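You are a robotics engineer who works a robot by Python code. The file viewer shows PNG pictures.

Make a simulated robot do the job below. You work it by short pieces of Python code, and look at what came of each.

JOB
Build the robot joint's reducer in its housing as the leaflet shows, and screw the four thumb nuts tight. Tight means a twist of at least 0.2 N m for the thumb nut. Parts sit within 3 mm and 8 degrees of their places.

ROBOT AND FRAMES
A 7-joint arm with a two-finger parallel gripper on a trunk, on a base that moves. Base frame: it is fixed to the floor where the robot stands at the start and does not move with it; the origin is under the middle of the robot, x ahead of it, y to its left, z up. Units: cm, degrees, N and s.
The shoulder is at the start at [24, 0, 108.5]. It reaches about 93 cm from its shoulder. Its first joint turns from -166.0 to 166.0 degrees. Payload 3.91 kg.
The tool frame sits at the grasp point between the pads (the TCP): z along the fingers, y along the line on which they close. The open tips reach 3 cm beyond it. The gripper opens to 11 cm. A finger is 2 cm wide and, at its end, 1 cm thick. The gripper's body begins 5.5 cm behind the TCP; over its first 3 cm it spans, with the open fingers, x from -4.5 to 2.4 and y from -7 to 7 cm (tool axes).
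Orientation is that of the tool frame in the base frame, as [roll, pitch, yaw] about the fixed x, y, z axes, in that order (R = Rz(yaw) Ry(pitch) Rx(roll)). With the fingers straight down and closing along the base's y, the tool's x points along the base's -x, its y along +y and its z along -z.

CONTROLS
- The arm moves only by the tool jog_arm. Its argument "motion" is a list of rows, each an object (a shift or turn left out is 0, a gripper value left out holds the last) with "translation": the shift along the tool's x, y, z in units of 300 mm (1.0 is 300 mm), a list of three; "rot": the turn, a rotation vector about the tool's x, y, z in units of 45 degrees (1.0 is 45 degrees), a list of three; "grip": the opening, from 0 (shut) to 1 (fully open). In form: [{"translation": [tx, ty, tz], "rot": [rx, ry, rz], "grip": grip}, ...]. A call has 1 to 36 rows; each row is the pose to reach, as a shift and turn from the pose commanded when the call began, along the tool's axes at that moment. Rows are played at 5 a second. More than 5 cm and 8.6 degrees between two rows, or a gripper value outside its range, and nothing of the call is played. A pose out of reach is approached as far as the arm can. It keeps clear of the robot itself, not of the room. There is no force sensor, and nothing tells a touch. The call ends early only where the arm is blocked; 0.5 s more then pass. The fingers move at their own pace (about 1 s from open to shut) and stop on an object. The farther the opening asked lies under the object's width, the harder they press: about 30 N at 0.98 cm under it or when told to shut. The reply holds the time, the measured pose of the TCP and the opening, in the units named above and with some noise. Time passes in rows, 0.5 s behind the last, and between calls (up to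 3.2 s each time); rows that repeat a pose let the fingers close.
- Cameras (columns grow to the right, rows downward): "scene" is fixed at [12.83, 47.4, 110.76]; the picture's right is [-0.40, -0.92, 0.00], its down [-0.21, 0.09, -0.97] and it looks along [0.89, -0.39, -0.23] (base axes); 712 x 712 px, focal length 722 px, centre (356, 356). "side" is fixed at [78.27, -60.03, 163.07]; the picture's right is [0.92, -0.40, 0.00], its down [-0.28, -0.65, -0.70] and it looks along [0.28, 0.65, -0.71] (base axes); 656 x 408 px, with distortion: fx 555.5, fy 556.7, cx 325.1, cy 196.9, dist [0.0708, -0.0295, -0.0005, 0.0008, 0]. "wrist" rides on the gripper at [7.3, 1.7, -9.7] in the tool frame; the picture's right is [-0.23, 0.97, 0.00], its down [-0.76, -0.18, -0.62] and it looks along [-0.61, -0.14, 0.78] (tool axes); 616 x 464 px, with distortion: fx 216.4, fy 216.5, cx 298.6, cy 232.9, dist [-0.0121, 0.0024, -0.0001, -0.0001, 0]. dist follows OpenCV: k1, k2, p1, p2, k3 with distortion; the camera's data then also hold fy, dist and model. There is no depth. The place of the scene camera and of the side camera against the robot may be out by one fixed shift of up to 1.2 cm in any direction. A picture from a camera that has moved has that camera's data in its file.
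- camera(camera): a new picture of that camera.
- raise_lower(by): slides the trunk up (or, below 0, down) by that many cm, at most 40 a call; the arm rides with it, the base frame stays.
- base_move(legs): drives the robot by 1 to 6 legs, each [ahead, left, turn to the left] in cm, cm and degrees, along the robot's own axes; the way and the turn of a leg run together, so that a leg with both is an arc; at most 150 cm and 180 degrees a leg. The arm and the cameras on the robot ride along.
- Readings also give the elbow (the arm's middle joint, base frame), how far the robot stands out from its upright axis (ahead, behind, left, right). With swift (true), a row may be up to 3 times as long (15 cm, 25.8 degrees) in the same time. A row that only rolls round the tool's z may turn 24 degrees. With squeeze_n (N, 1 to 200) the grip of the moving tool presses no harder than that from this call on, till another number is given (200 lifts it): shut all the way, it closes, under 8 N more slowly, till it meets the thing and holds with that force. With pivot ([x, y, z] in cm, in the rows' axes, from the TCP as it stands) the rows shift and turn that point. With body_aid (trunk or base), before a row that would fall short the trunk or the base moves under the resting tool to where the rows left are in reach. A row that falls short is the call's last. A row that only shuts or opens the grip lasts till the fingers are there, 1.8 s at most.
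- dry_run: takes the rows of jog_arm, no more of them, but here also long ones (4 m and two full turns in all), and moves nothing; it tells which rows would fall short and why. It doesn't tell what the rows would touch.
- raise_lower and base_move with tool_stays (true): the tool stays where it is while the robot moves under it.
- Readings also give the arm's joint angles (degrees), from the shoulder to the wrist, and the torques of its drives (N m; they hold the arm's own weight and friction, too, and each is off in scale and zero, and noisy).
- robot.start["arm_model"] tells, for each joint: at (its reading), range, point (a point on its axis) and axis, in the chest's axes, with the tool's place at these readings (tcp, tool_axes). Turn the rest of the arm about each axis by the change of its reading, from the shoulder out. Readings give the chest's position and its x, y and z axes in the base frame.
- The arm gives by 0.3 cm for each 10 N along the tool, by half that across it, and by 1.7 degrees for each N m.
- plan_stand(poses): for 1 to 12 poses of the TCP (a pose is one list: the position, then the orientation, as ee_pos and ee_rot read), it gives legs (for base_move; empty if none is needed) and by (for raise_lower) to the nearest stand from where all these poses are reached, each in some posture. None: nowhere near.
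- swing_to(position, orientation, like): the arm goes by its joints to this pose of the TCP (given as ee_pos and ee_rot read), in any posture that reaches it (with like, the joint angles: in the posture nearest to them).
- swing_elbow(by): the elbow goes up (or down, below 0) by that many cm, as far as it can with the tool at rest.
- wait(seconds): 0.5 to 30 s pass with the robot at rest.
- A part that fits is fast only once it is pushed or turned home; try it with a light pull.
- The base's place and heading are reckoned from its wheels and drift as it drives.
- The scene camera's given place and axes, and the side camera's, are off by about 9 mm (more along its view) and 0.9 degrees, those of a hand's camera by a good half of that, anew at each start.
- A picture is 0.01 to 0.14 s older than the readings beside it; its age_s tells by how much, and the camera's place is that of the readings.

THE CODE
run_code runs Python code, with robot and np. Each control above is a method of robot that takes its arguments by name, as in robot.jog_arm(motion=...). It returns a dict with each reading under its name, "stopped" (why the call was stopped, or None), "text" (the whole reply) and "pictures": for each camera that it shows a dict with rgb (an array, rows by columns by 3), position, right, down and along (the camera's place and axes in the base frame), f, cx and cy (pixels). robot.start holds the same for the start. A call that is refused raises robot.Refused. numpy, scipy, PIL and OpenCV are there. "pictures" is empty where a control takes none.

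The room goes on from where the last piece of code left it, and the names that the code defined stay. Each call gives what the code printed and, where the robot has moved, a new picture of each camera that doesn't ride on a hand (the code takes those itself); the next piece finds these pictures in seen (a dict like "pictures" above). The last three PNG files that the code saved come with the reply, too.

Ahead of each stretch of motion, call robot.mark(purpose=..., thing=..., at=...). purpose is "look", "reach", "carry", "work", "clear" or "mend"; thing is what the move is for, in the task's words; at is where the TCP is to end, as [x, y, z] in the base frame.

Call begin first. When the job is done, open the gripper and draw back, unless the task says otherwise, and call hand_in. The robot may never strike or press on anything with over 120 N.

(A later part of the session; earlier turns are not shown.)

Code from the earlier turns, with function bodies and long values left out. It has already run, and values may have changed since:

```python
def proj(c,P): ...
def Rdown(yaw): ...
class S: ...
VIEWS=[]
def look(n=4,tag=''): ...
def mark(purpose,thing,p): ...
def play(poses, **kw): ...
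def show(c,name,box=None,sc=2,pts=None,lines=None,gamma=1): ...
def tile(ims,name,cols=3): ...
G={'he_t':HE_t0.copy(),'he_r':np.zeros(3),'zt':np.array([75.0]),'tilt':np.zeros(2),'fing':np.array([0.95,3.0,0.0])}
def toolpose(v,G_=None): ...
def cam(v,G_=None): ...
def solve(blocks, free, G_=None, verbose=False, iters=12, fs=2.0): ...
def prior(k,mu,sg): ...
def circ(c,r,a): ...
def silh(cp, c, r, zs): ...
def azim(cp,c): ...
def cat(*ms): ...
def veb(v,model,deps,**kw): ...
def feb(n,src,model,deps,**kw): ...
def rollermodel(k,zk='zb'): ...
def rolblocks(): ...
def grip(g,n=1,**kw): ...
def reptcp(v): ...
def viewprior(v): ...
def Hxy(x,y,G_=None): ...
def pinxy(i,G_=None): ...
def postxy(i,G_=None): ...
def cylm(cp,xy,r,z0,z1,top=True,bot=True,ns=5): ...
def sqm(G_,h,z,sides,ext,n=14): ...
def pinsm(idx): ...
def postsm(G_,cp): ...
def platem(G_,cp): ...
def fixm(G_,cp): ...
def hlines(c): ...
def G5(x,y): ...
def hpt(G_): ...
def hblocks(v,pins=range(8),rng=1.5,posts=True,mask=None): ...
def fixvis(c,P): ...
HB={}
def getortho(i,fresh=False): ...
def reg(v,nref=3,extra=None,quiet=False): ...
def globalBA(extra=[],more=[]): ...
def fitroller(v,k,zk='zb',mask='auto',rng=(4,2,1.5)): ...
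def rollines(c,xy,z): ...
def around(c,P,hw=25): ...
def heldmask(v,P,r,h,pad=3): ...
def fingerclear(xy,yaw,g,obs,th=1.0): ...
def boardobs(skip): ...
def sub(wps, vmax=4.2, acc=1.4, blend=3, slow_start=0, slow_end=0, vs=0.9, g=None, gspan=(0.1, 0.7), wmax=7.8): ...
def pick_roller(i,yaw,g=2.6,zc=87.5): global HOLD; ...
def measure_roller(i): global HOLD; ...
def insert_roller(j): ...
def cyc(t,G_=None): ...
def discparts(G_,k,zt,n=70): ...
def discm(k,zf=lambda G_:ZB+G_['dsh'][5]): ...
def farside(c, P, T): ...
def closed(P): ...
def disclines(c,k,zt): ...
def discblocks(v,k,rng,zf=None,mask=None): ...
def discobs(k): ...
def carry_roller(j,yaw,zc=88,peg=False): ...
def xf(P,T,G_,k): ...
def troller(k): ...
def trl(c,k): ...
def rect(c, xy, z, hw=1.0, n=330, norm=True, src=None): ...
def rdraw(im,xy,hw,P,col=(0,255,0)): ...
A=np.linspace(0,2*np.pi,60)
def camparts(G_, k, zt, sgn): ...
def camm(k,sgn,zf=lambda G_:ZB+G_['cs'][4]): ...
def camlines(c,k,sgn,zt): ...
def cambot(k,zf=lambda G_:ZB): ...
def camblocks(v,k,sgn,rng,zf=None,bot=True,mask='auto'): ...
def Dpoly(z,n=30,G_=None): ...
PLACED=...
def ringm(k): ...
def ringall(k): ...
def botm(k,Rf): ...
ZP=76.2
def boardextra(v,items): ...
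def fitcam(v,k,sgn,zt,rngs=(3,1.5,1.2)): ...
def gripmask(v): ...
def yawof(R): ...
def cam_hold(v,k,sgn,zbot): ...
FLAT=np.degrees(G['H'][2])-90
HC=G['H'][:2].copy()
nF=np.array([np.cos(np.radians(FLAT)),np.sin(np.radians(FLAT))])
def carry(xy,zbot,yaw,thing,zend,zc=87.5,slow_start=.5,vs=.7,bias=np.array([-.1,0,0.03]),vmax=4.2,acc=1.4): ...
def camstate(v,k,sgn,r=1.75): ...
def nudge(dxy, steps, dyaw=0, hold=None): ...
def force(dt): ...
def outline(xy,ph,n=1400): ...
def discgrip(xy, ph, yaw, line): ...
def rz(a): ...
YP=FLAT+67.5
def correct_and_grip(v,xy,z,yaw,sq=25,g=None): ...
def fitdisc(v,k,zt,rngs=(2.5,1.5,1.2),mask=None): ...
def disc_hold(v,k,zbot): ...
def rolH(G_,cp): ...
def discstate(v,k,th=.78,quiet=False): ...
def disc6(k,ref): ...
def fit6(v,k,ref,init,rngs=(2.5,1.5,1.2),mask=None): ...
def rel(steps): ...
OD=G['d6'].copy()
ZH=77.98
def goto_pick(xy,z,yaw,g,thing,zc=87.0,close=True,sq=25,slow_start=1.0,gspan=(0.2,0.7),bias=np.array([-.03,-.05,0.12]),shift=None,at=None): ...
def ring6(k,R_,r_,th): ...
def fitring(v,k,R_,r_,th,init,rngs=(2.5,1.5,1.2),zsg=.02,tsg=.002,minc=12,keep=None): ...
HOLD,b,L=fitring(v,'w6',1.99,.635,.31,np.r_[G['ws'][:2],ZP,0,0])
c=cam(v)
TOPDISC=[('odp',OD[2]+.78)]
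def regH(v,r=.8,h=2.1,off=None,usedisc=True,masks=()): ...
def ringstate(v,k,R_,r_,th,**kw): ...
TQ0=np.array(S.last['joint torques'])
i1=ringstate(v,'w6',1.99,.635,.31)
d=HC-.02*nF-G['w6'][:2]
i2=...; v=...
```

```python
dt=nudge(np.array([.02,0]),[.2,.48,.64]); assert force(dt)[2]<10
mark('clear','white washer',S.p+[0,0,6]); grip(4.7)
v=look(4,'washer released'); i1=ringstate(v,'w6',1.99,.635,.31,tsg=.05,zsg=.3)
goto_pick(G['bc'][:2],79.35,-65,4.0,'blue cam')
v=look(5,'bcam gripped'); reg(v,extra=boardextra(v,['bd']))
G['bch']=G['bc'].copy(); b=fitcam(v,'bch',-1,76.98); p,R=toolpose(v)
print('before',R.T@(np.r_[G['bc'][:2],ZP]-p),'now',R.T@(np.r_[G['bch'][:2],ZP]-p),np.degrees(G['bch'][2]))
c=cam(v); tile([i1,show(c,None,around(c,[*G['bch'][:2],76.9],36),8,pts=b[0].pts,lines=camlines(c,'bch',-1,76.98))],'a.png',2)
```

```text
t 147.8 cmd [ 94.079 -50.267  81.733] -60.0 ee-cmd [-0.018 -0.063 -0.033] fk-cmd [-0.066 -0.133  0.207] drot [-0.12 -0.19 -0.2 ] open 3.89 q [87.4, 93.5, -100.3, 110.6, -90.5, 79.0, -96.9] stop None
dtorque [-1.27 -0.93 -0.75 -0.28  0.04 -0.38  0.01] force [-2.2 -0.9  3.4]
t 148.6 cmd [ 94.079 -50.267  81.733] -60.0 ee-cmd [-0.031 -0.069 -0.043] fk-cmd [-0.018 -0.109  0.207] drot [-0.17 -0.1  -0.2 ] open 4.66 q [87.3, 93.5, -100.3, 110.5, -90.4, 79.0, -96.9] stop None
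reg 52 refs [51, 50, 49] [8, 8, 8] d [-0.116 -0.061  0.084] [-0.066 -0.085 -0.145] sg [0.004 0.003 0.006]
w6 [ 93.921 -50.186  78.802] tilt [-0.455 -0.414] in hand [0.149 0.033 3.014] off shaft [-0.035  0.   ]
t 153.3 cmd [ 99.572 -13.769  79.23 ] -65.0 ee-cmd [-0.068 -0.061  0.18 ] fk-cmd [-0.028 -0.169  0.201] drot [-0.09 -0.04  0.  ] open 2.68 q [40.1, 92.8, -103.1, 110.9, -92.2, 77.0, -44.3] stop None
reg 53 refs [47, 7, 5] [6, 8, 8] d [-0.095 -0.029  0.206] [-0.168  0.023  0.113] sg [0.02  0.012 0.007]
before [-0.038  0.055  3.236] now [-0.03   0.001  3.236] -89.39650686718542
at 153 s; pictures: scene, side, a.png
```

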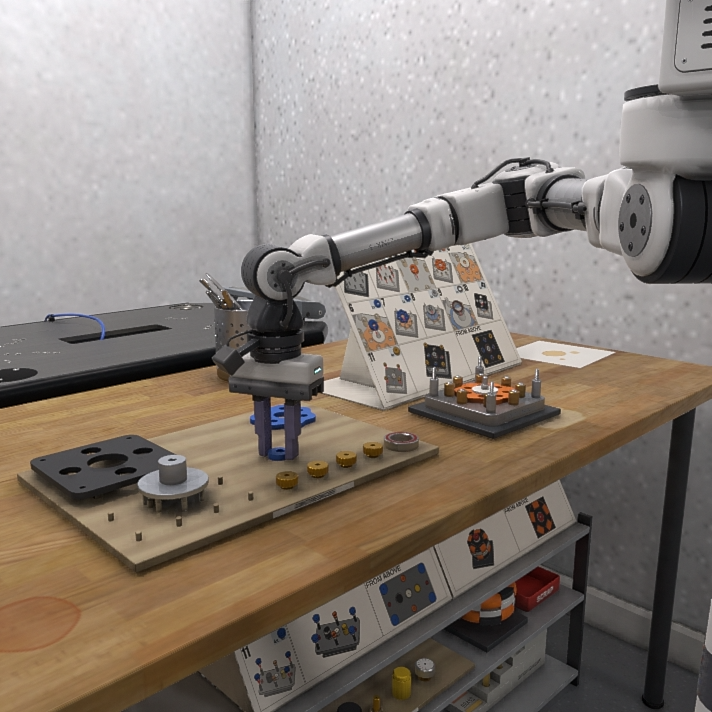

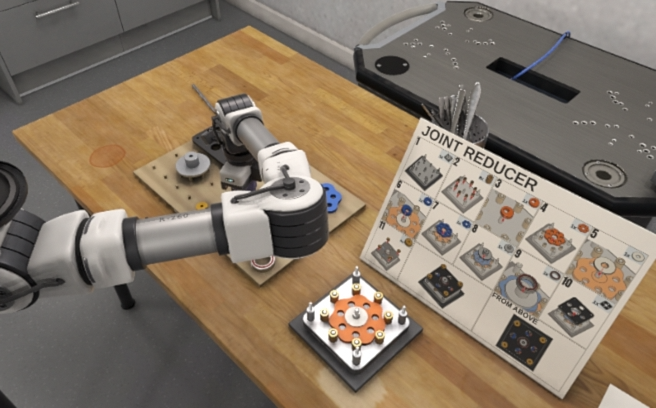

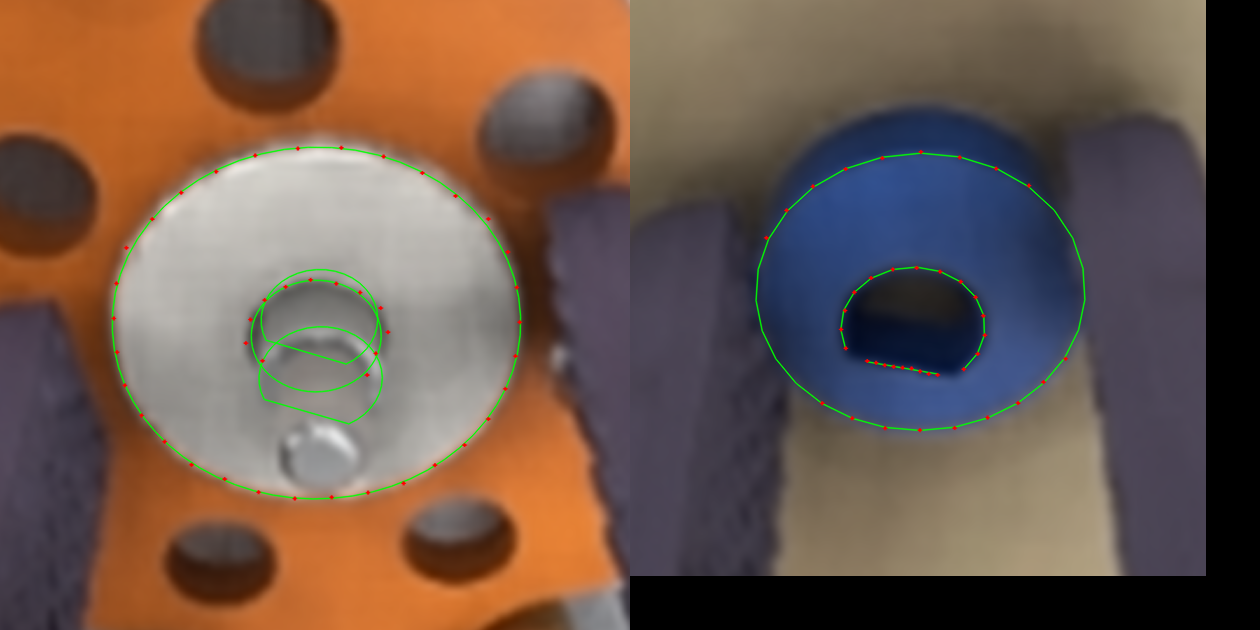

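```python
HOLD,HA=cam_hold(VIEWS[-1],'bch',-1,ZP); HA-=.5; print(HOLD,HA,S.last['chest position'],S.last['elbow'])
carry(HC+.05*nF,81.45,FLAT-HA,'blue cam',ZH+1.1,zc=87.2,bias=np.array([-.08,0.02,.08]))
def camstate(v,k,sgn,r=1.75,fit=True):
    regH(v,r=r,h=.8,masks=[(np.r_[HC,ZH+.8],2.05,.3,1)]); p,R=toolpose(v); bot=p+R@HOLD; a=np.radians(yawof(R)+HA)
    G[k]=np.r_[bot[:2]+sgn*G['cs'][1]*np.array([np.cos(a),np.sin(a)]),a]; b=fitcam(v,k,sgn,bot[2]+.78,(2,1.5,1.2))
    h,ha=cam_hold(v,k,sgn,bot[2]); print('in hand',h,round(ha,1),'bore',p+R@h,'off',(p+R@h)[:2]-HC,'flat',round(np.degrees(G[k][2]),1),'want',round(FLAT,1),'| by hold',bot[:2]-HC)
    c=cam(v); return h,ha,show(c,None,around(c,bot+[0,0,.4],36),8,pts=b[0].pts,lines=camlines(c,k,sgn,bot[2]+.78)+[proj(c,Dpoly(ZH+1.1)),proj(c,Dpoly(ZH+1.85))])
v=look(5,'bcam over'); h,ha,i1=camstate(v,'bch',-1)
p,R=toolpose(v); bot=p+R@HOLD; D=bot[2]-80.1
assert np.linalg.norm(h-HOLD)<.06 and abs(ha-HA)<3 and np.linalg.norm(HC-bot[:2])<.3
HA=(HA+ha)/2
nudge(HC+.04*nF-bot[:2],[.1,.3,.7,D-.2,D],dyaw=FLAT-HA-yawof(R))
v=look(5,'bcam on tip'); h,ha,i2=camstate(v,'bch',-1); tile([i1,i2],'a.png',2)
```

```text
[-0.301 -0.123  3.237] -25.00939739242864 [50.97, -7.05, 107.34] [95.55, -11.66, 108.75]
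t 156.8 cmd [ 94.031 -49.931  84.607] -67.2 ee-cmd [-0.024 -0.014  0.023] fk-cmd [ 0.03  -0.345  0.015] drot [-0.13  0.05 -0.08] open 2.68 q [87.4, 96.3, -98.0, 111.2, -87.0, 80.4, -89.6] stop None
reg 54 refs [49, 50, 51] [9, 9, 8] d [-0.037 -0.118  0.08 ] [-0.011  0.224 -0.073] sg [0.005 0.004 0.007]
in hand [-0.278 -0.163  3.237] -34.5 bore [ 93.939 -50.369  81.45 ] off [-0.018 -0.182] flat -101.8 want -92.2 | by hold [ 0.028 -0.188]
Traceback (most recent call last):
  File "code63", line 11, in <module>
    assert np.linalg.norm(h-HOLD)<.06 and abs(ha-HA)<3 and np.linalg.norm(HC-bot[:2])<.3
           ^^^^^^^^^^^^^^^^^^^^^^^^^^^^^^^^^^^^^^^^^^^^^^^^^^^^^^^^^^^^^^^^^^^^^^^^^^^^^
AssertionError
at 157 s; pictures: scene, side
```

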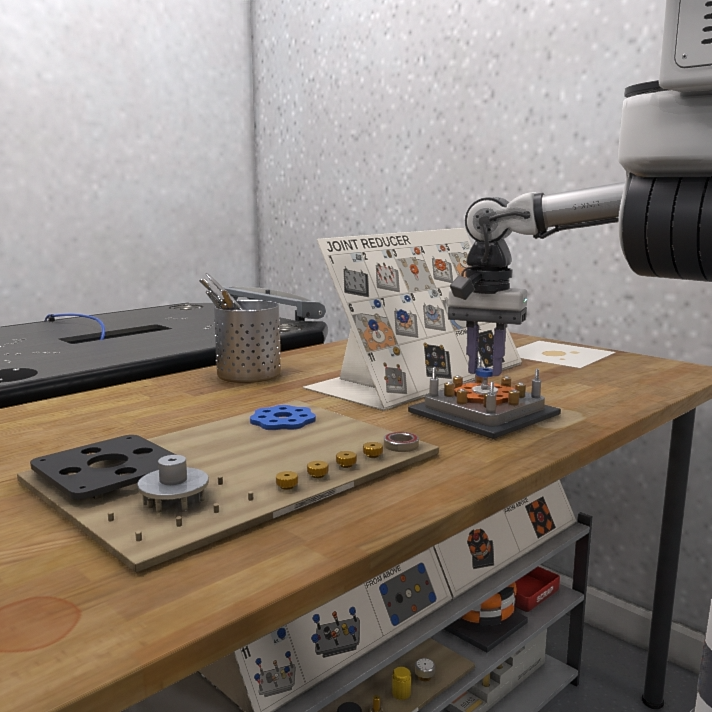

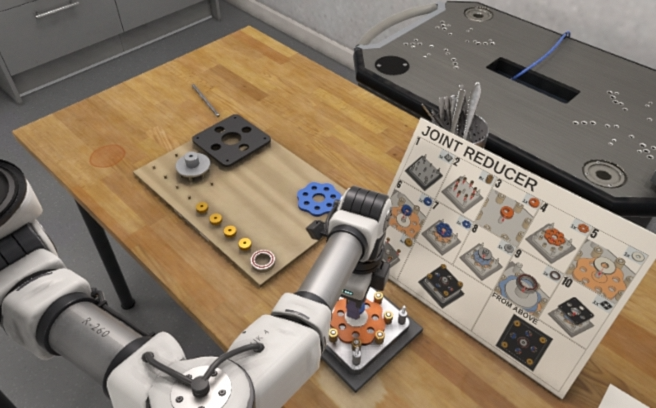

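```python
tile([i1]+[show(VIEWS[i],None,(268,170,340,242),8,gamma=.6) for i in (53,54)],'a.png',3)
```

```text
at 157 s; pictures: a.png
```

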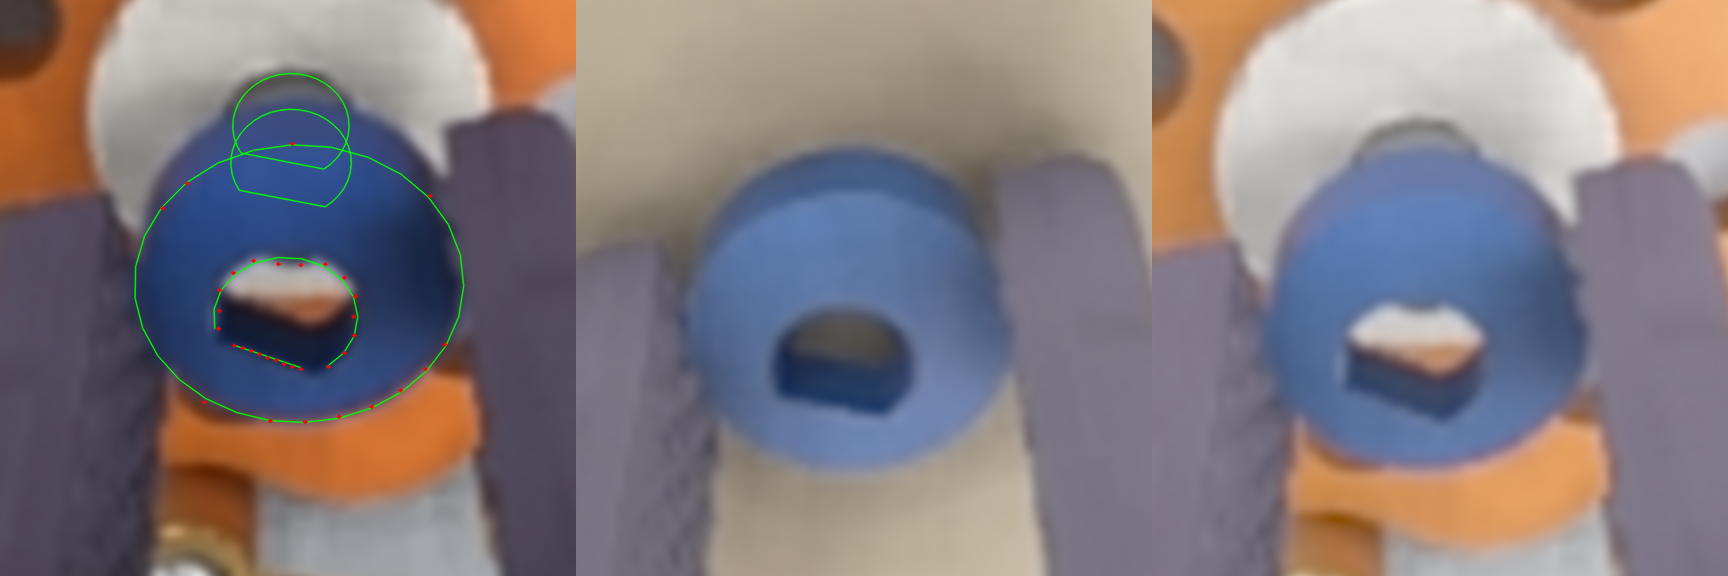

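```python
v=VIEWS[54]; HOLD,HA=cam_hold(v,'bch',-1,81.45); p,R=toolpose(v); bot=p+R@HOLD; D=bot[2]-80.15
dy=FLAT-HA-yawof(R); y0=S.yaw; p0=S.p.copy(); rows=[]
for f,d in [(.5,.03),(1,.12),(1,.35),(1,.75),(1,D-.2),(1,D)]:
    y=y0+dy*f; rows.append((p0+np.r_[(HC+.04*nF-bot[:2])*f,-d]+Rdown(y0)@HOLD-Rdown(y)@HOLD,y,0))
TQ0=np.array(S.last['joint torques']); play(rows); print(force(np.array(S.last['joint torques'])-TQ0))
v=look(5,'bcam on tip'); h,ha,i2=camstate(v,'bch',-1); tile([i2,show(v,None,(268,170,340,242),8,gamma=.6)],'a.png',2)
```

```text
t 158.3 cmd [ 93.993 -49.786  83.307] -57.6 ee-cmd [-0.049 -0.102  0.113] fk-cmd [ 0.02  -0.099  0.168] drot [-0.11  0.17  0.2 ] open 2.68 q [87.3, 95.1, -98.5, 111.4, -88.3, 80.3, -99.0] stop None
[ 0.3 -0.  -0.7]
reg 55 refs [49, 50, 51] [18, 15, 8] d [-0.046 -0.059  0.094] [-0.037  0.199  0.077] sg [0.004 0.003 0.005]
in hand [-0.284 -0.142  3.237] -27.2 bore [ 93.969 -50.163  80.164] off [0.013 0.023] flat -84.8 want -92.2 | by hold [-0.008  0.017]
at 158 s; pictures: scene, side, a.png
```

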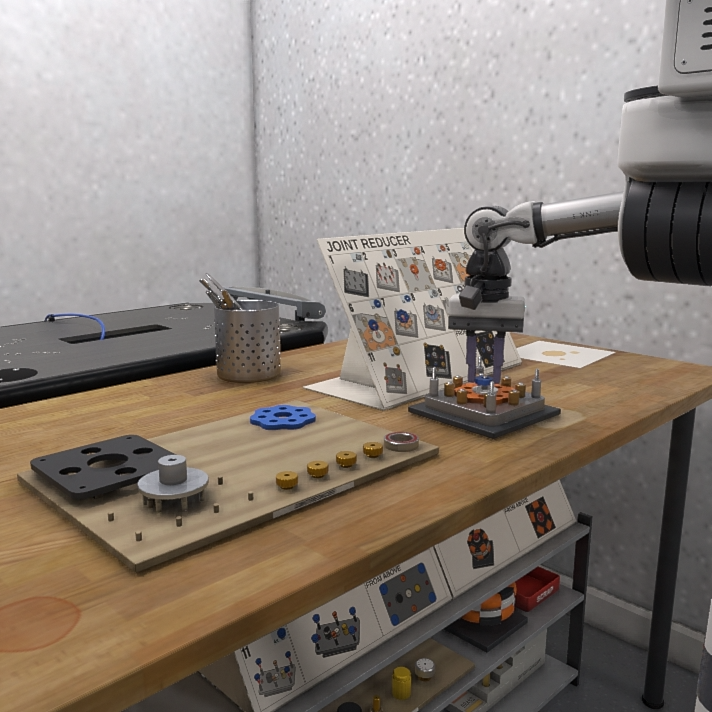

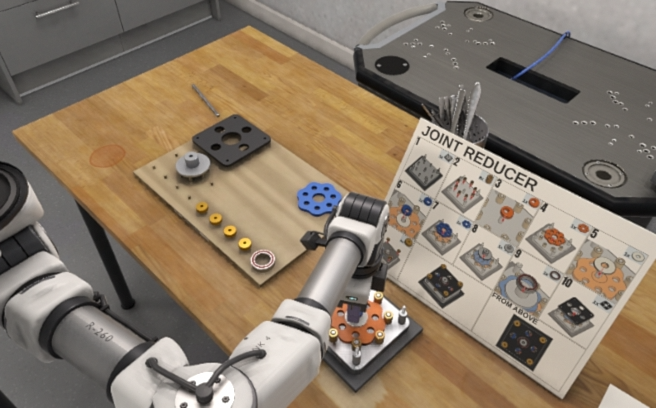

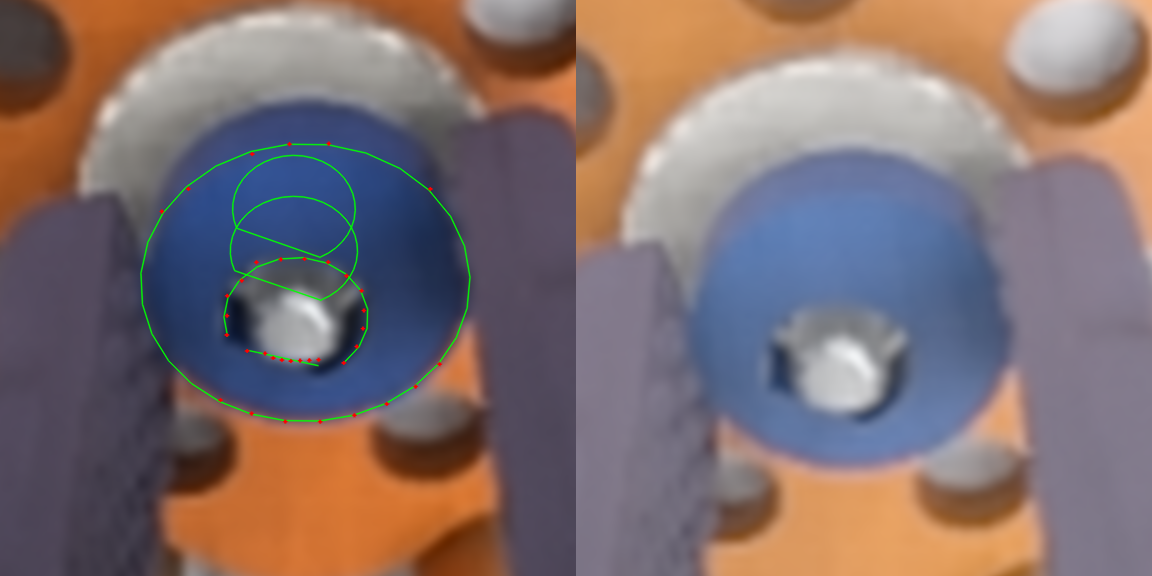

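```python
dt=nudge(np.array([.01,-.01]),[.1,.28,.5,.7])
v=look(5,'bcam on D'); regH(v,r=1.75,h=.8,masks=[(np.r_[HC,ZH+.8],2.05,.3,1)]); p,R=toolpose(v); bot=p+R@HOLD; print(bot)
i1=show(v,None,(268,170,340,242),8,gamma=.6); ims=[i1]
if force(dt)[2]<3.5 and bot[2]<79.65:
    dt=nudge(np.zeros(2),[.2,bot[2]-79.1]); assert force(dt)[2]<10
    mark('clear','blue cam',S.p+[0,0,6]); grip(3.7)
    v=look(5,'bcam released'); regH(v,r=1.75,h=.8,masks=[(np.r_[HC,ZH+.8],2.05,.3,1)]); c=cam(v)
    G['bc2']=np.r_[HC-.3*nF,np.radians(FLAT)]
    for rng in (2,1.5,1.2):
        b=veb(v,lambda G_,cp:camparts(G_,'bc2',ZH+1.88,-1)[0],['bc2'],rng=rng,minc=10); solve([b,prior('bc2',G['bc2'].copy(),[9,9,.001])],['bc2'])
    print('cam centre rel. shaft',G['bc2'][:2]-HC,'expected',-.3*nF)
    ims.append(show(c,None,(268,170,340,242),8,pts=b[0].pts,lines=camlines(c,'bc2',-1,ZH+1.88)+[proj(c,circ((*G['bc2'][:2],ZH+1.1),1.4,A)[0])]))
tile(ims,'a.png',2)
```

```text
t 159.4 cmd [ 94.003 -49.796  82.607] -57.6 ee-cmd [-0.11  -0.029 -0.217] fk-cmd [-0.041 -0.108 -0.017] drot [-0.17 -0.11  0.2 ] open 2.68 q [87.3, 94.5, -99.4, 111.5, -89.4, 79.6, -98.8] stop None
dtorque [-0.09 -0.57 -1.    0.3   0.57  0.51  0.06] force [ 2.7 -1.3  0.8]
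reg 56 refs [55, 49, 50] [19, 17, 15] d [-0.087 -0.035  0.05 ] [-0.095 -0.025  0.181] sg [0.004 0.003 0.003]
[ 93.93  -50.158  79.421]
t 160.0 cmd [ 94.003 -49.796  82.286] -57.6 ee-cmd [-0.112 -0.007  0.094] fk-cmd [-0.016 -0.083  0.145] drot [-0.22 -0.02  0.2 ] open 2.68 q [87.1, 94.4, -99.6, 111.4, -89.6, 79.6, -98.6] stop None
dtorque [-0.73 -0.8   0.12  0.61  0.26 -0.49 -0.02] force [-1.2 -1.8  0.9]
t 160.7 cmd [ 94.003 -49.796  82.286] -57.6 ee-cmd [-0.09   0.049 -0.126] fk-cmd [-0.063 -0.001  0.063] drot [-0.22 -0.02  0.2 ] open 3.69 q [87.2, 94.4, -99.7, 111.6, -89.7, 79.4, -98.5] stop None
reg 57 refs [56, 55, 49] [18, 18, 16] d [-0.148  0.088  0.004] [-0.249  0.057  0.158] sg [0.004 0.003 0.002]
cam centre rel. shaft [0.021 0.287] expected [0.012 0.3  ]
at 161 s; pictures: scene, side, a.png
```

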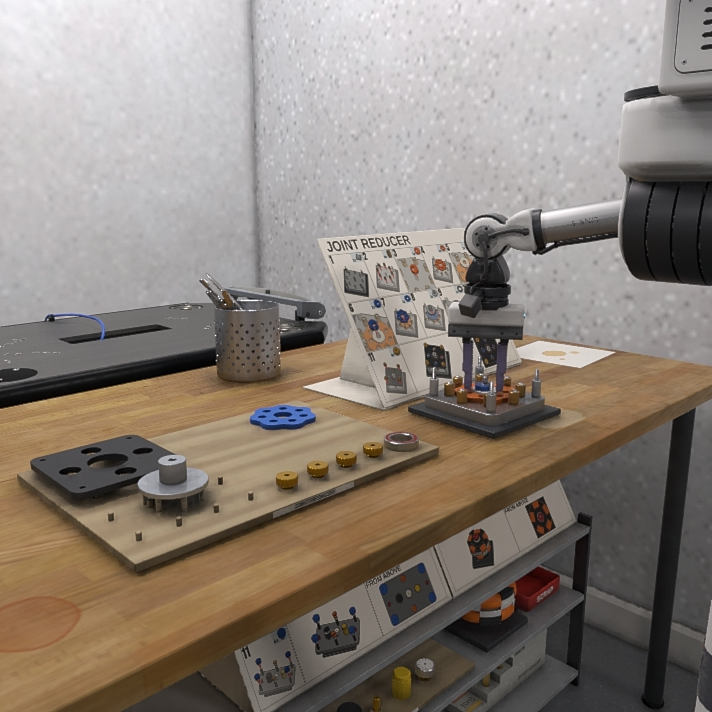

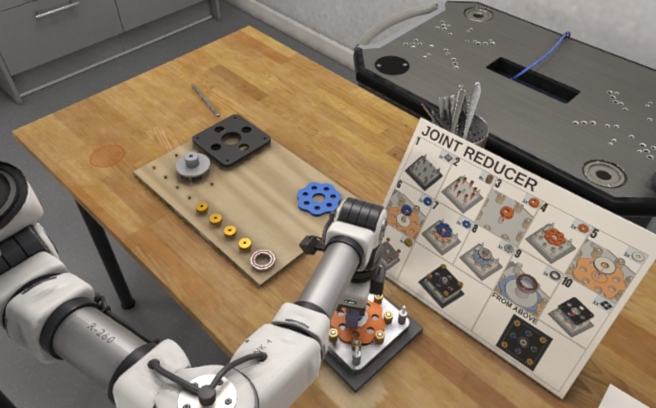

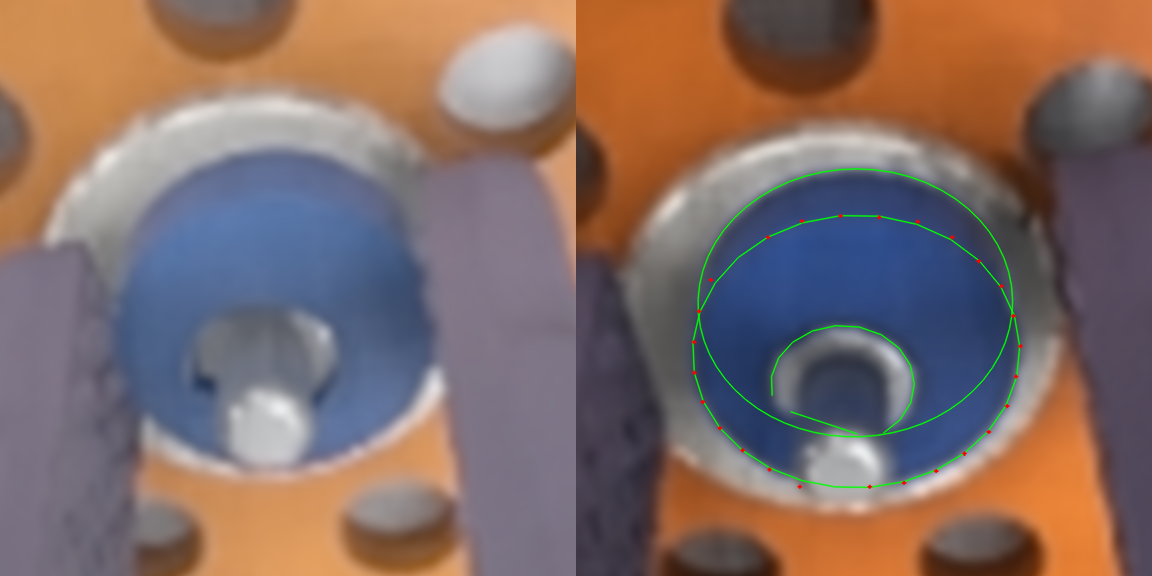

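```python
cT=HC+np.array([.017,.29]); phT=np.radians(FLAT+.3)
ol=outline(cT,phT); print('mesh gaps',np.round([np.min(np.linalg.norm(ol-pinxy(j),axis=1))-.8 for j in range(8)],3))
oT,wT,hi,lo=discgrip(cT,phT,YP,HC); DL=np.degrees(phT-G['bd'][2])+3*360/7; yawp=YP-DL; print(YP,DL,yawp,wT,hi,lo)
op=G['bd'][:2]+rz(-DL)@(oT-cT)
goto_pick(op,80.5,yawp,11.0,'blue disc',close=False,gspan=(.25,.65),at=79.35)
v=look(5,'bdisc near'); reg(v,extra=boardextra(v,['bd'])); p,R=toolpose(v); print('tool',p,yawof(R),'want',op,yawp)
assert np.linalg.norm(p[:2]-op)<.45
correct_and_grip(v,op,79.42,yawp)
v=look(5,'bdisc gripped'); reg(v)
G['bdh']=G['bd'].copy(); b=fitdisc(v,'bdh',76.98,(4,2,1.2)); print('before',disc_hold(v,'bd',ZP),'now',disc_hold(v,'bdh',ZP),'plan',Rdown(yawp).T@np.r_[G['bd'][:2]-op,0],np.degrees(G['bd'][2])-yawp)
p,R=toolpose(v); b,L=fit6(v,'d6','bd',np.r_[G['bdh'][:2],ZP,0,0,G['bdh'][2]]); print('6dof in hand',R.T@(G['d6'][:3]-p))
c=cam(v); show(c,'a.png',(200,120,420,290),4,pts=b[0].pts,lines=L)
```

```text
mesh gaps [0.069 0.073 0.071 0.063 0.06  0.06  0.062 0.065]
-24.726238117199713 49.40592690971157 -74.13216502691128 9.604423156505149 [-0.052  5.204] [-0.961 -4.401]
t 164.0 cmd [111.226 -23.635  80.38 ] -74.1 ee-cmd [ 0.107 -0.051  0.12 ] fk-cmd [ 0.047 -0.162  0.06 ] drot [ 0.12 -0.07  0.13] open 10.95 q [41.9, 91.9, -101.3, 87.9, -87.5, 78.7, -60.5] stop None
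reg 58 refs [14, 17, 20] [4] d [ 0.019 -0.05   0.088] [0.126 0.031 0.141] sg [0.004 0.007 0.008]
tool [111.245 -23.685  80.468] -73.9907000473408 want [111.196 -23.685] -74.13216502691128
t 166.1 cmd [111.178 -23.635  79.332] -74.3 ee-cmd [-0.029 -0.247 -0.042] fk-cmd [ 0.053 -0.049  0.07 ] drot [ 0.26  0.18 -0.23] open 9.41 q [41.7, 91.1, -102.0, 87.7, -88.2, 77.9, -59.9] stop None
reg 59 refs [58, 14, 17] [5, 5] d [-0.002 -0.056  0.061] [ 0.196  0.127 -0.119] sg [0.014 0.014 0.023]
before (array([ 0.093, -0.106,  3.193]), np.float64(87.34647395143915)) now (array([ 0.07 , -0.14 ,  3.193]), np.float64(87.38881118599883)) plan [ 0.106 -0.131  0.   ] 87.08571428571426
d6 bottom centre [111.015 -23.643  76.209] off [17.041 26.253] tilt [0.17  0.207] dphase 104.89798138654692 sg [0.003 0.008 0.012]
6dof in hand [ 0.077 -0.138  3.184]
at 166 s; pictures: scene, side, a.png
```

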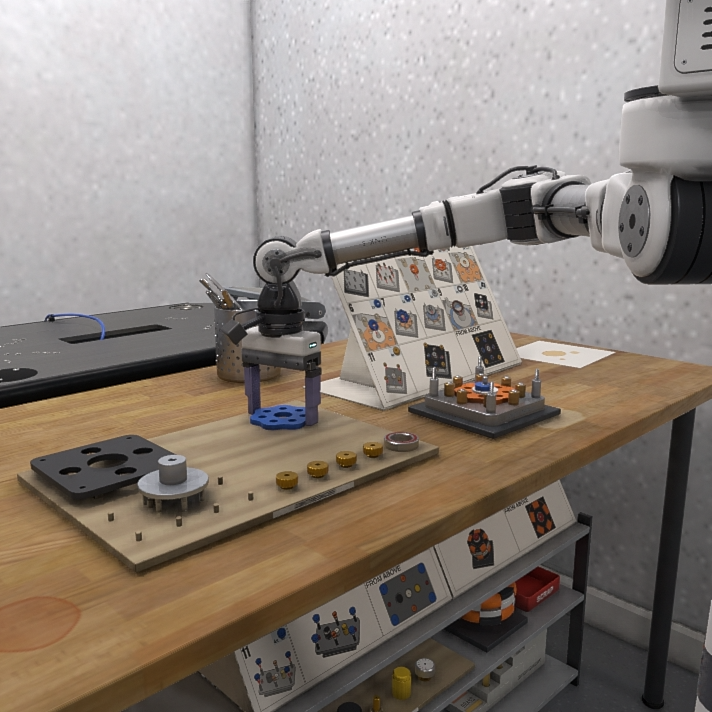

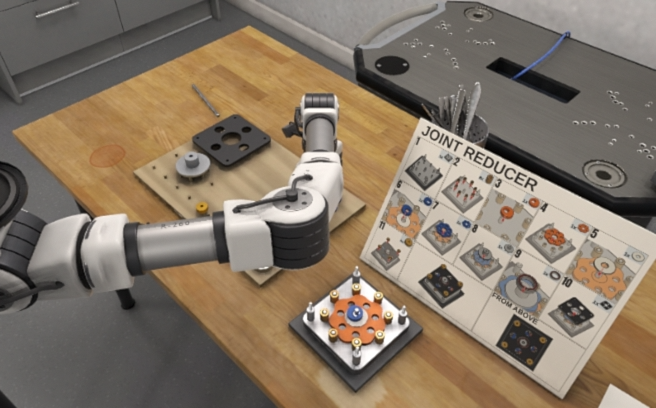

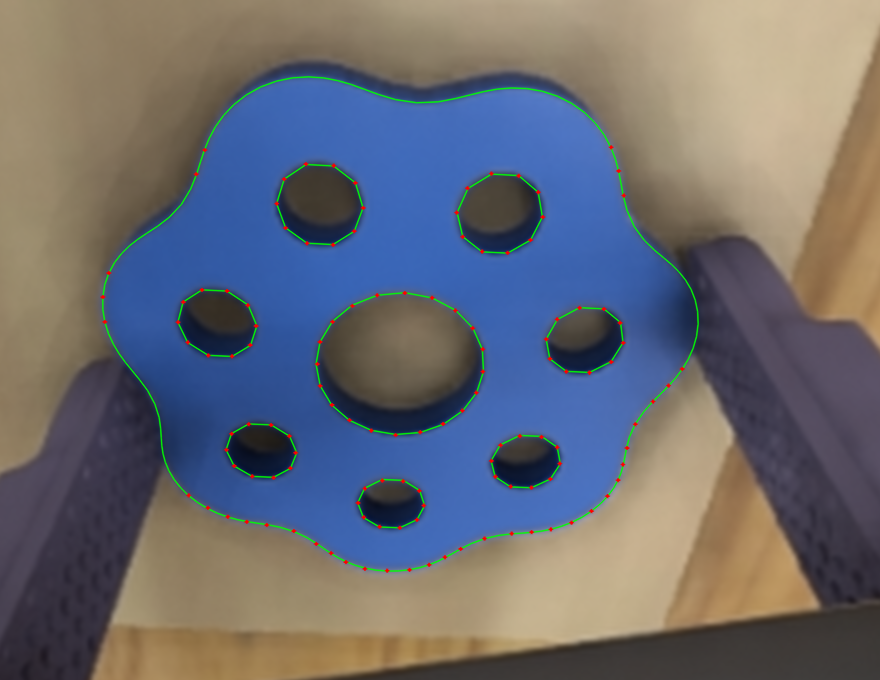

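```python
HOLD=np.array([.074,-.139,3.188]); HA=87.39-3*360/7; yaw=np.degrees(phT)-HA; print(yaw)
tgt=np.r_[cT,80.3]-Rdown(yaw)@HOLD-np.array([-.05,0,.06]); mark('carry','blue disc',tgt+[0,0,79.08-80.3])
play(sub([(np.r_[S.p[:2],87.3],S.yaw),(np.array([100.5,-32,87.5]),-52),(np.r_[tgt[:2],87.3],yaw),(tgt,yaw)],blend=[4,6,1.8],slow_start=.5,slow_end=.9,vs=.7))
def bstate(v,init=None):
    regH(v,r=5.05,h=.8,usedisc=False); p,R=toolpose(v)
    b,L=fit6(v,'d6','bd',np.r_[p+R@HOLD,0,0,np.radians(yawof(R)+HA)] if init is None else init); print('  in hand',R.T@(G['d6'][:3]-p),np.degrees(G['d6'][5])-yawof(R),HA)
    c=cam(v); L+=[proj(c,circ((*pinxy(j),ZH+1.88),.8,A)[0]) for j in range(8)]+[proj(c,circ((*cT,ZH+1.88),1.4,A)[0])]
    return show(c,None,(190,90,430,290),4,lines=L)
v=look(5,'bdisc over'); tile([bstate(v)],'a.png',1)
```

```text
-25.03052383148544
t 169.5 cmd [ 94.149 -49.802  83.428] -25.0 ee-cmd [-0.058 -0.176 -0.028] fk-cmd [ 0.    -0.19   0.062] drot [ 0.45  0.01 -0.17] open 9.4 q [87.4, 94.2, -97.7, 110.9, -88.4, 81.3, -131.7] stop None
reg 60 refs [42, 43, 44] [33, 30, 29] d [-0.062 -0.147  0.028] [ 0.36   0.111 -0.15 ] sg [0.002 0.003 0.002]
d6 bottom centre [ 93.96  -50.025  80.267] off [-0.013 -0.129] tilt [ 0.357 -0.006] dphase -0.1084013604129695 sg [0.008 0.006 0.013]
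  in hand [ 0.068 -0.138  3.188] -66.85392601823537 -66.89571428571428
at 170 s; pictures: scene, side, a.png
```

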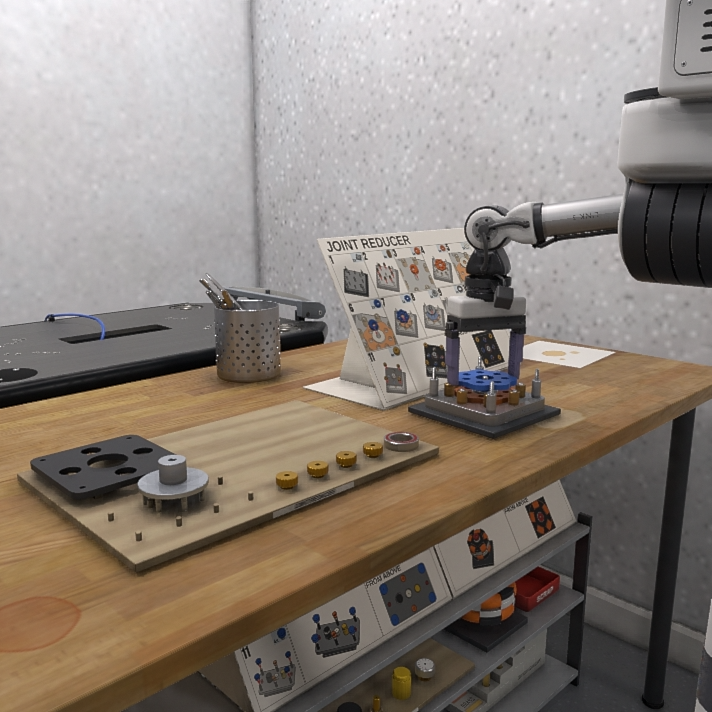

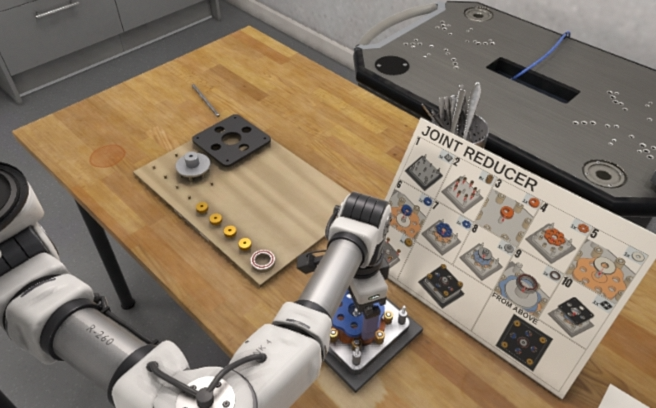

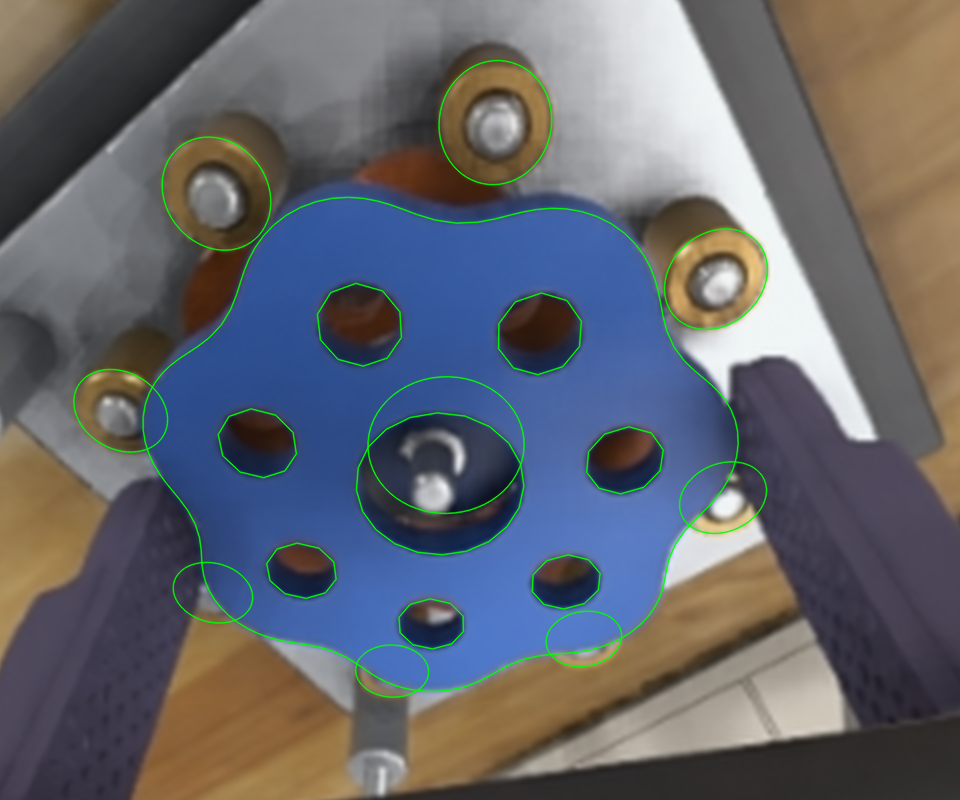

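```python
TQ0=np.array(S.last['joint torques'])
nudge(np.array([.013,.129]),[.1,.24],dyaw=.1)
v=look(5,'bdisc close'); im=bstate(v); d=cT-G['d6'][:2]
if np.linalg.norm(d)<.12:
    D=G['d6'][2]-79.68
    nudge(d,[.03,D*.45,D*.8,D]); v=look(5,'bdisc touch'); im=bstate(v)
tile([im],'a.png',1)
```

```text
t 170.3 cmd [ 94.162 -49.672  83.188] -24.9 ee-cmd [ 0.01  -0.154 -0.108] fk-cmd [ 0.044 -0.19   0.02 ] drot [ 0.27  0.1  -0.37] open 9.4 q [87.2, 94.0, -98.0, 110.9, -88.7, 81.1, -131.4] stop None
dtorque [ 0.79  0.7   0.2   0.44  0.1   0.11 -0.06] force [ 1.6  0.1 -1.8]
reg 61 refs [60, 42, 43] [32, 32, 30] d [ 0.023 -0.124  0.023] [ 0.367  0.108 -0.285] sg [0.002 0.002 0.001]
d6 bottom centre [ 94.041 -49.86   80.049] off [0.068 0.037] tilt [0.465 0.292] dphase -0.21220374907104125 sg [0.007 0.006 0.013]
  in hand [ 0.089 -0.134  3.162] -66.92255631451333 -66.89571428571428
t 171.2 cmd [ 94.095 -49.709  82.819] -24.9 ee-cmd [0.041 0.036 0.211] fk-cmd [ 0.049 -0.059  0.404] drot [ 0.14 -0.18 -0.07] open 9.41 q [87.4, 94.0, -98.0, 111.4, -89.1, 80.8, -131.3] stop None
dtorque [-0.18 -3.13 -3.04  0.72  0.23  0.07 -0.06] force [ 0.6 -1.3  8.5]
reg 62 refs [61, 60, 42] [32, 32, 32] d [-0.04  -0.009  0.338] [ 0.218 -0.066 -0.292] sg [0.002 0.002 0.001]
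d6 bottom centre [ 93.93  -49.801  79.977] off [-0.043  0.095] tilt [ 0.211 -0.063] dphase -0.20119888342303596 sg [0.008 0.006 0.013]
  in hand [ 0.076 -0.141  3.18 ] -66.90533311556071 -66.89571428571428
at 171 s; pictures: scene, side, a.png
```

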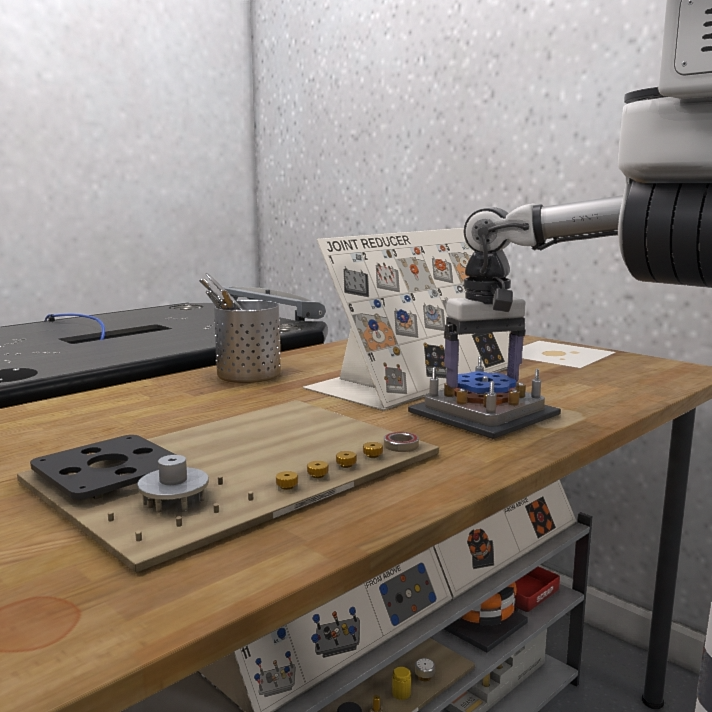

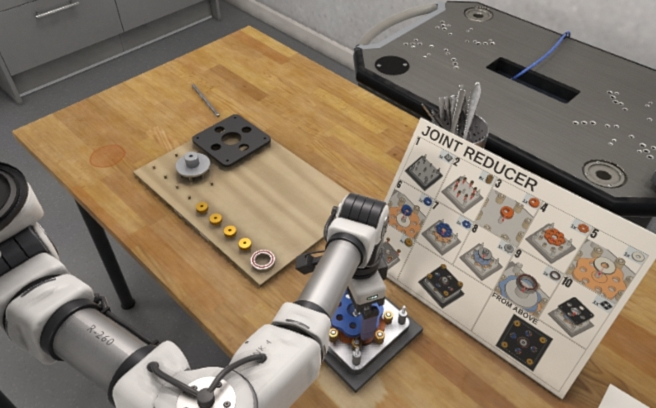

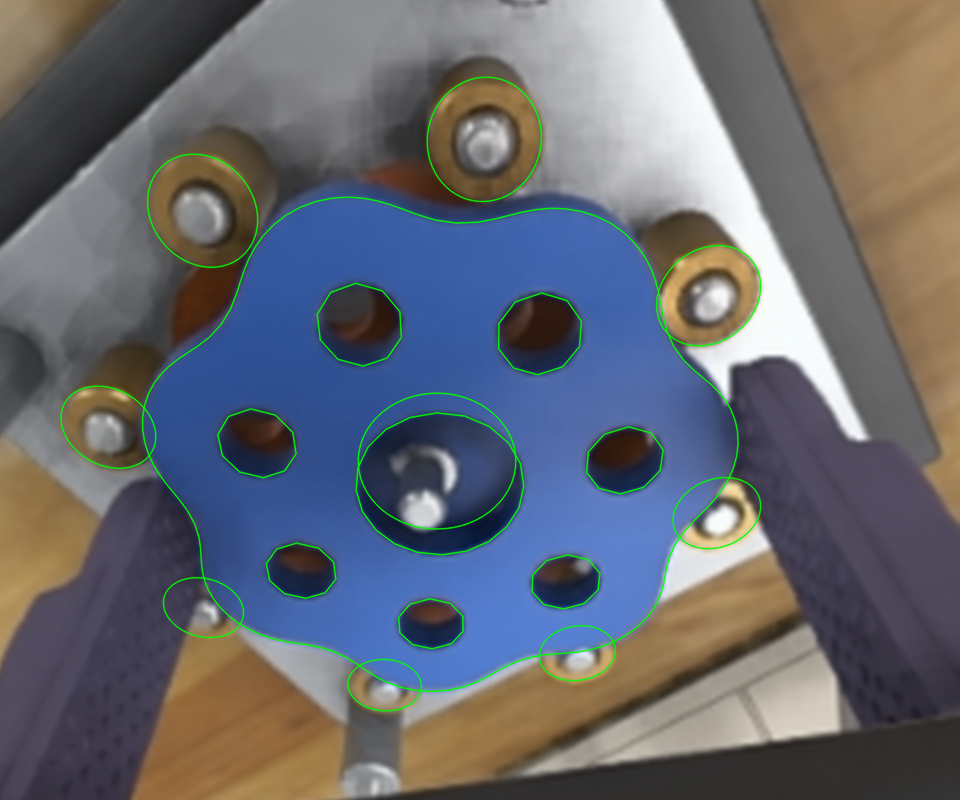

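```python
TQ0=np.array(VIEWS[61]['r']['joint torques'])
rel([(.015,-.03,.1),(.03,-.07,.15),(.045,-.11,.14),(.05,-.13,.05),(.04,-.11,-.08)])
v=look(5,'bdisc slide'); tile([bstate(v)],'a.png',1)
```

```text
t 172.3 cmd [ 94.135 -49.819  82.739] -24.9 ee-cmd [0.011 0.143 0.291] fk-cmd [-0.025  0.083  0.427] drot [ 0.1  -0.27  0.13] open 9.4 q [87.3, 94.0, -98.1, 111.3, -89.0, 80.9, -131.7] stop None
force [-1.3 -0.4  9.5]
reg 63 refs [61, 62, 60] [31, 31, 31] d [-0.076  0.093  0.406] [ 0.193 -0.139  0.226] sg [0.002 0.002 0.001]
d6 bottom centre [ 93.933 -49.807  79.976] off [-0.04   0.089] tilt [0.271 0.199] dphase 0.3229163122595143 sg [0.008 0.006 0.013]
  in hand [ 0.082 -0.139  3.168] -66.89867146659421 -66.89571428571428
at 172 s; pictures: scene, side, a.png
```

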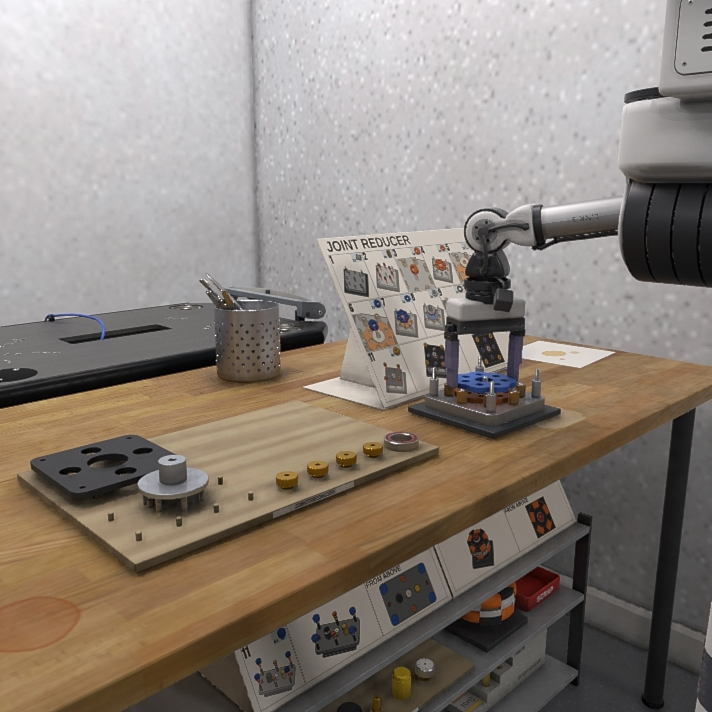

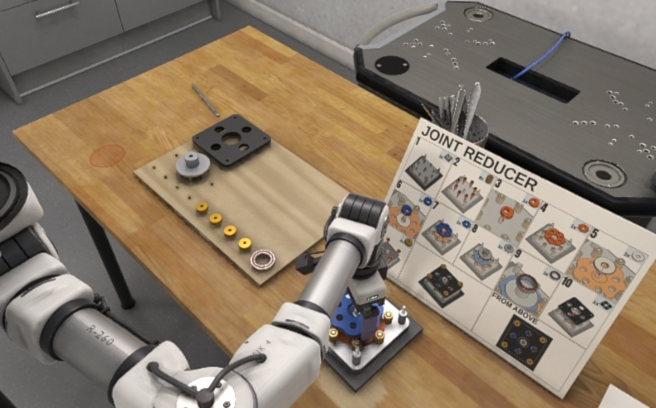

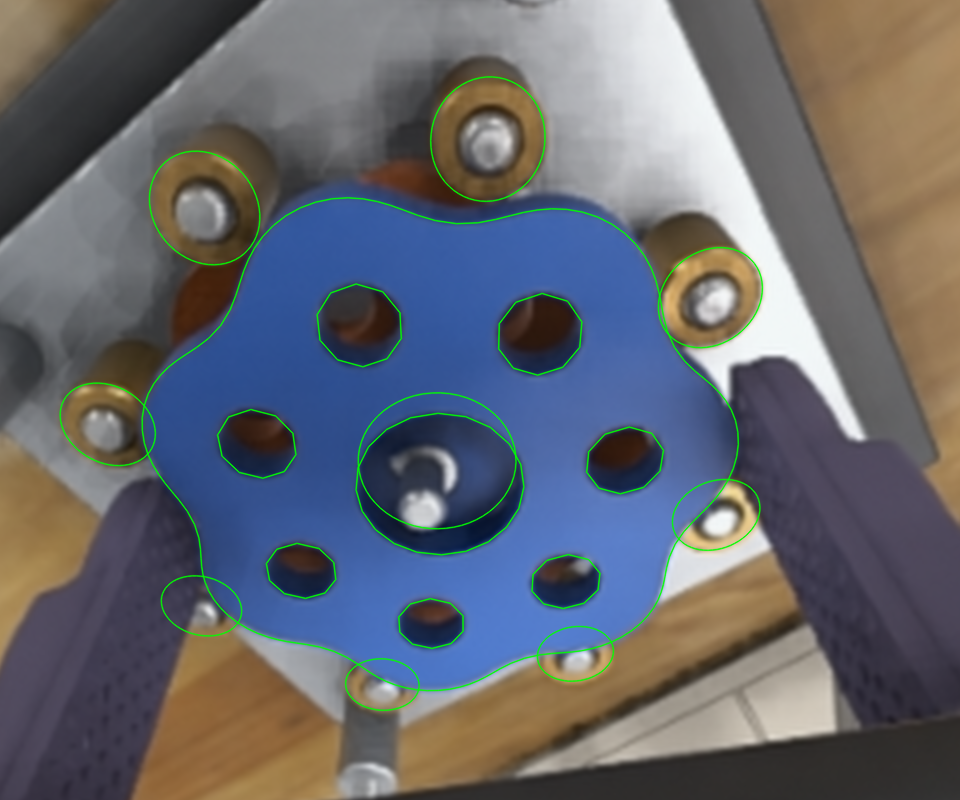

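```python
rel([(.01,-.03,.17),(.03,-.08,.25),(.05,-.13,.25),(.06,-.15,.22)])
v=look(5,'bdisc slide2'); tile([bstate(v)],'a.png',1)
```

```text
t 173.3 cmd [ 94.195 -49.969  82.959] -24.9 ee-cmd [-0.01  -0.045 -0.159] fk-cmd [0.033 0.006 0.054] drot [ 0.31 -0.04  0.23] open 9.4 q [87.3, 93.9, -98.2, 110.8, -88.9, 80.8, -132.2] stop None
force [-1.6  2.   1. ]
reg 64 refs [61, 63, 42] [31, 31, 31] d [-0.094  0.075 -0.014] [ 0.328 -0.027  0.267] sg [0.002 0.002 0.001]
d6 bottom centre [ 93.972 -49.969  79.772] off [-0.002 -0.072] tilt [0.497 0.346] dphase 0.4166780460159278 sg [0.008 0.006 0.013]
  in hand [ 0.08  -0.138  3.173] -66.84532732096909 -66.89571428571428
at 173 s; pictures: scene, side, a.png
```

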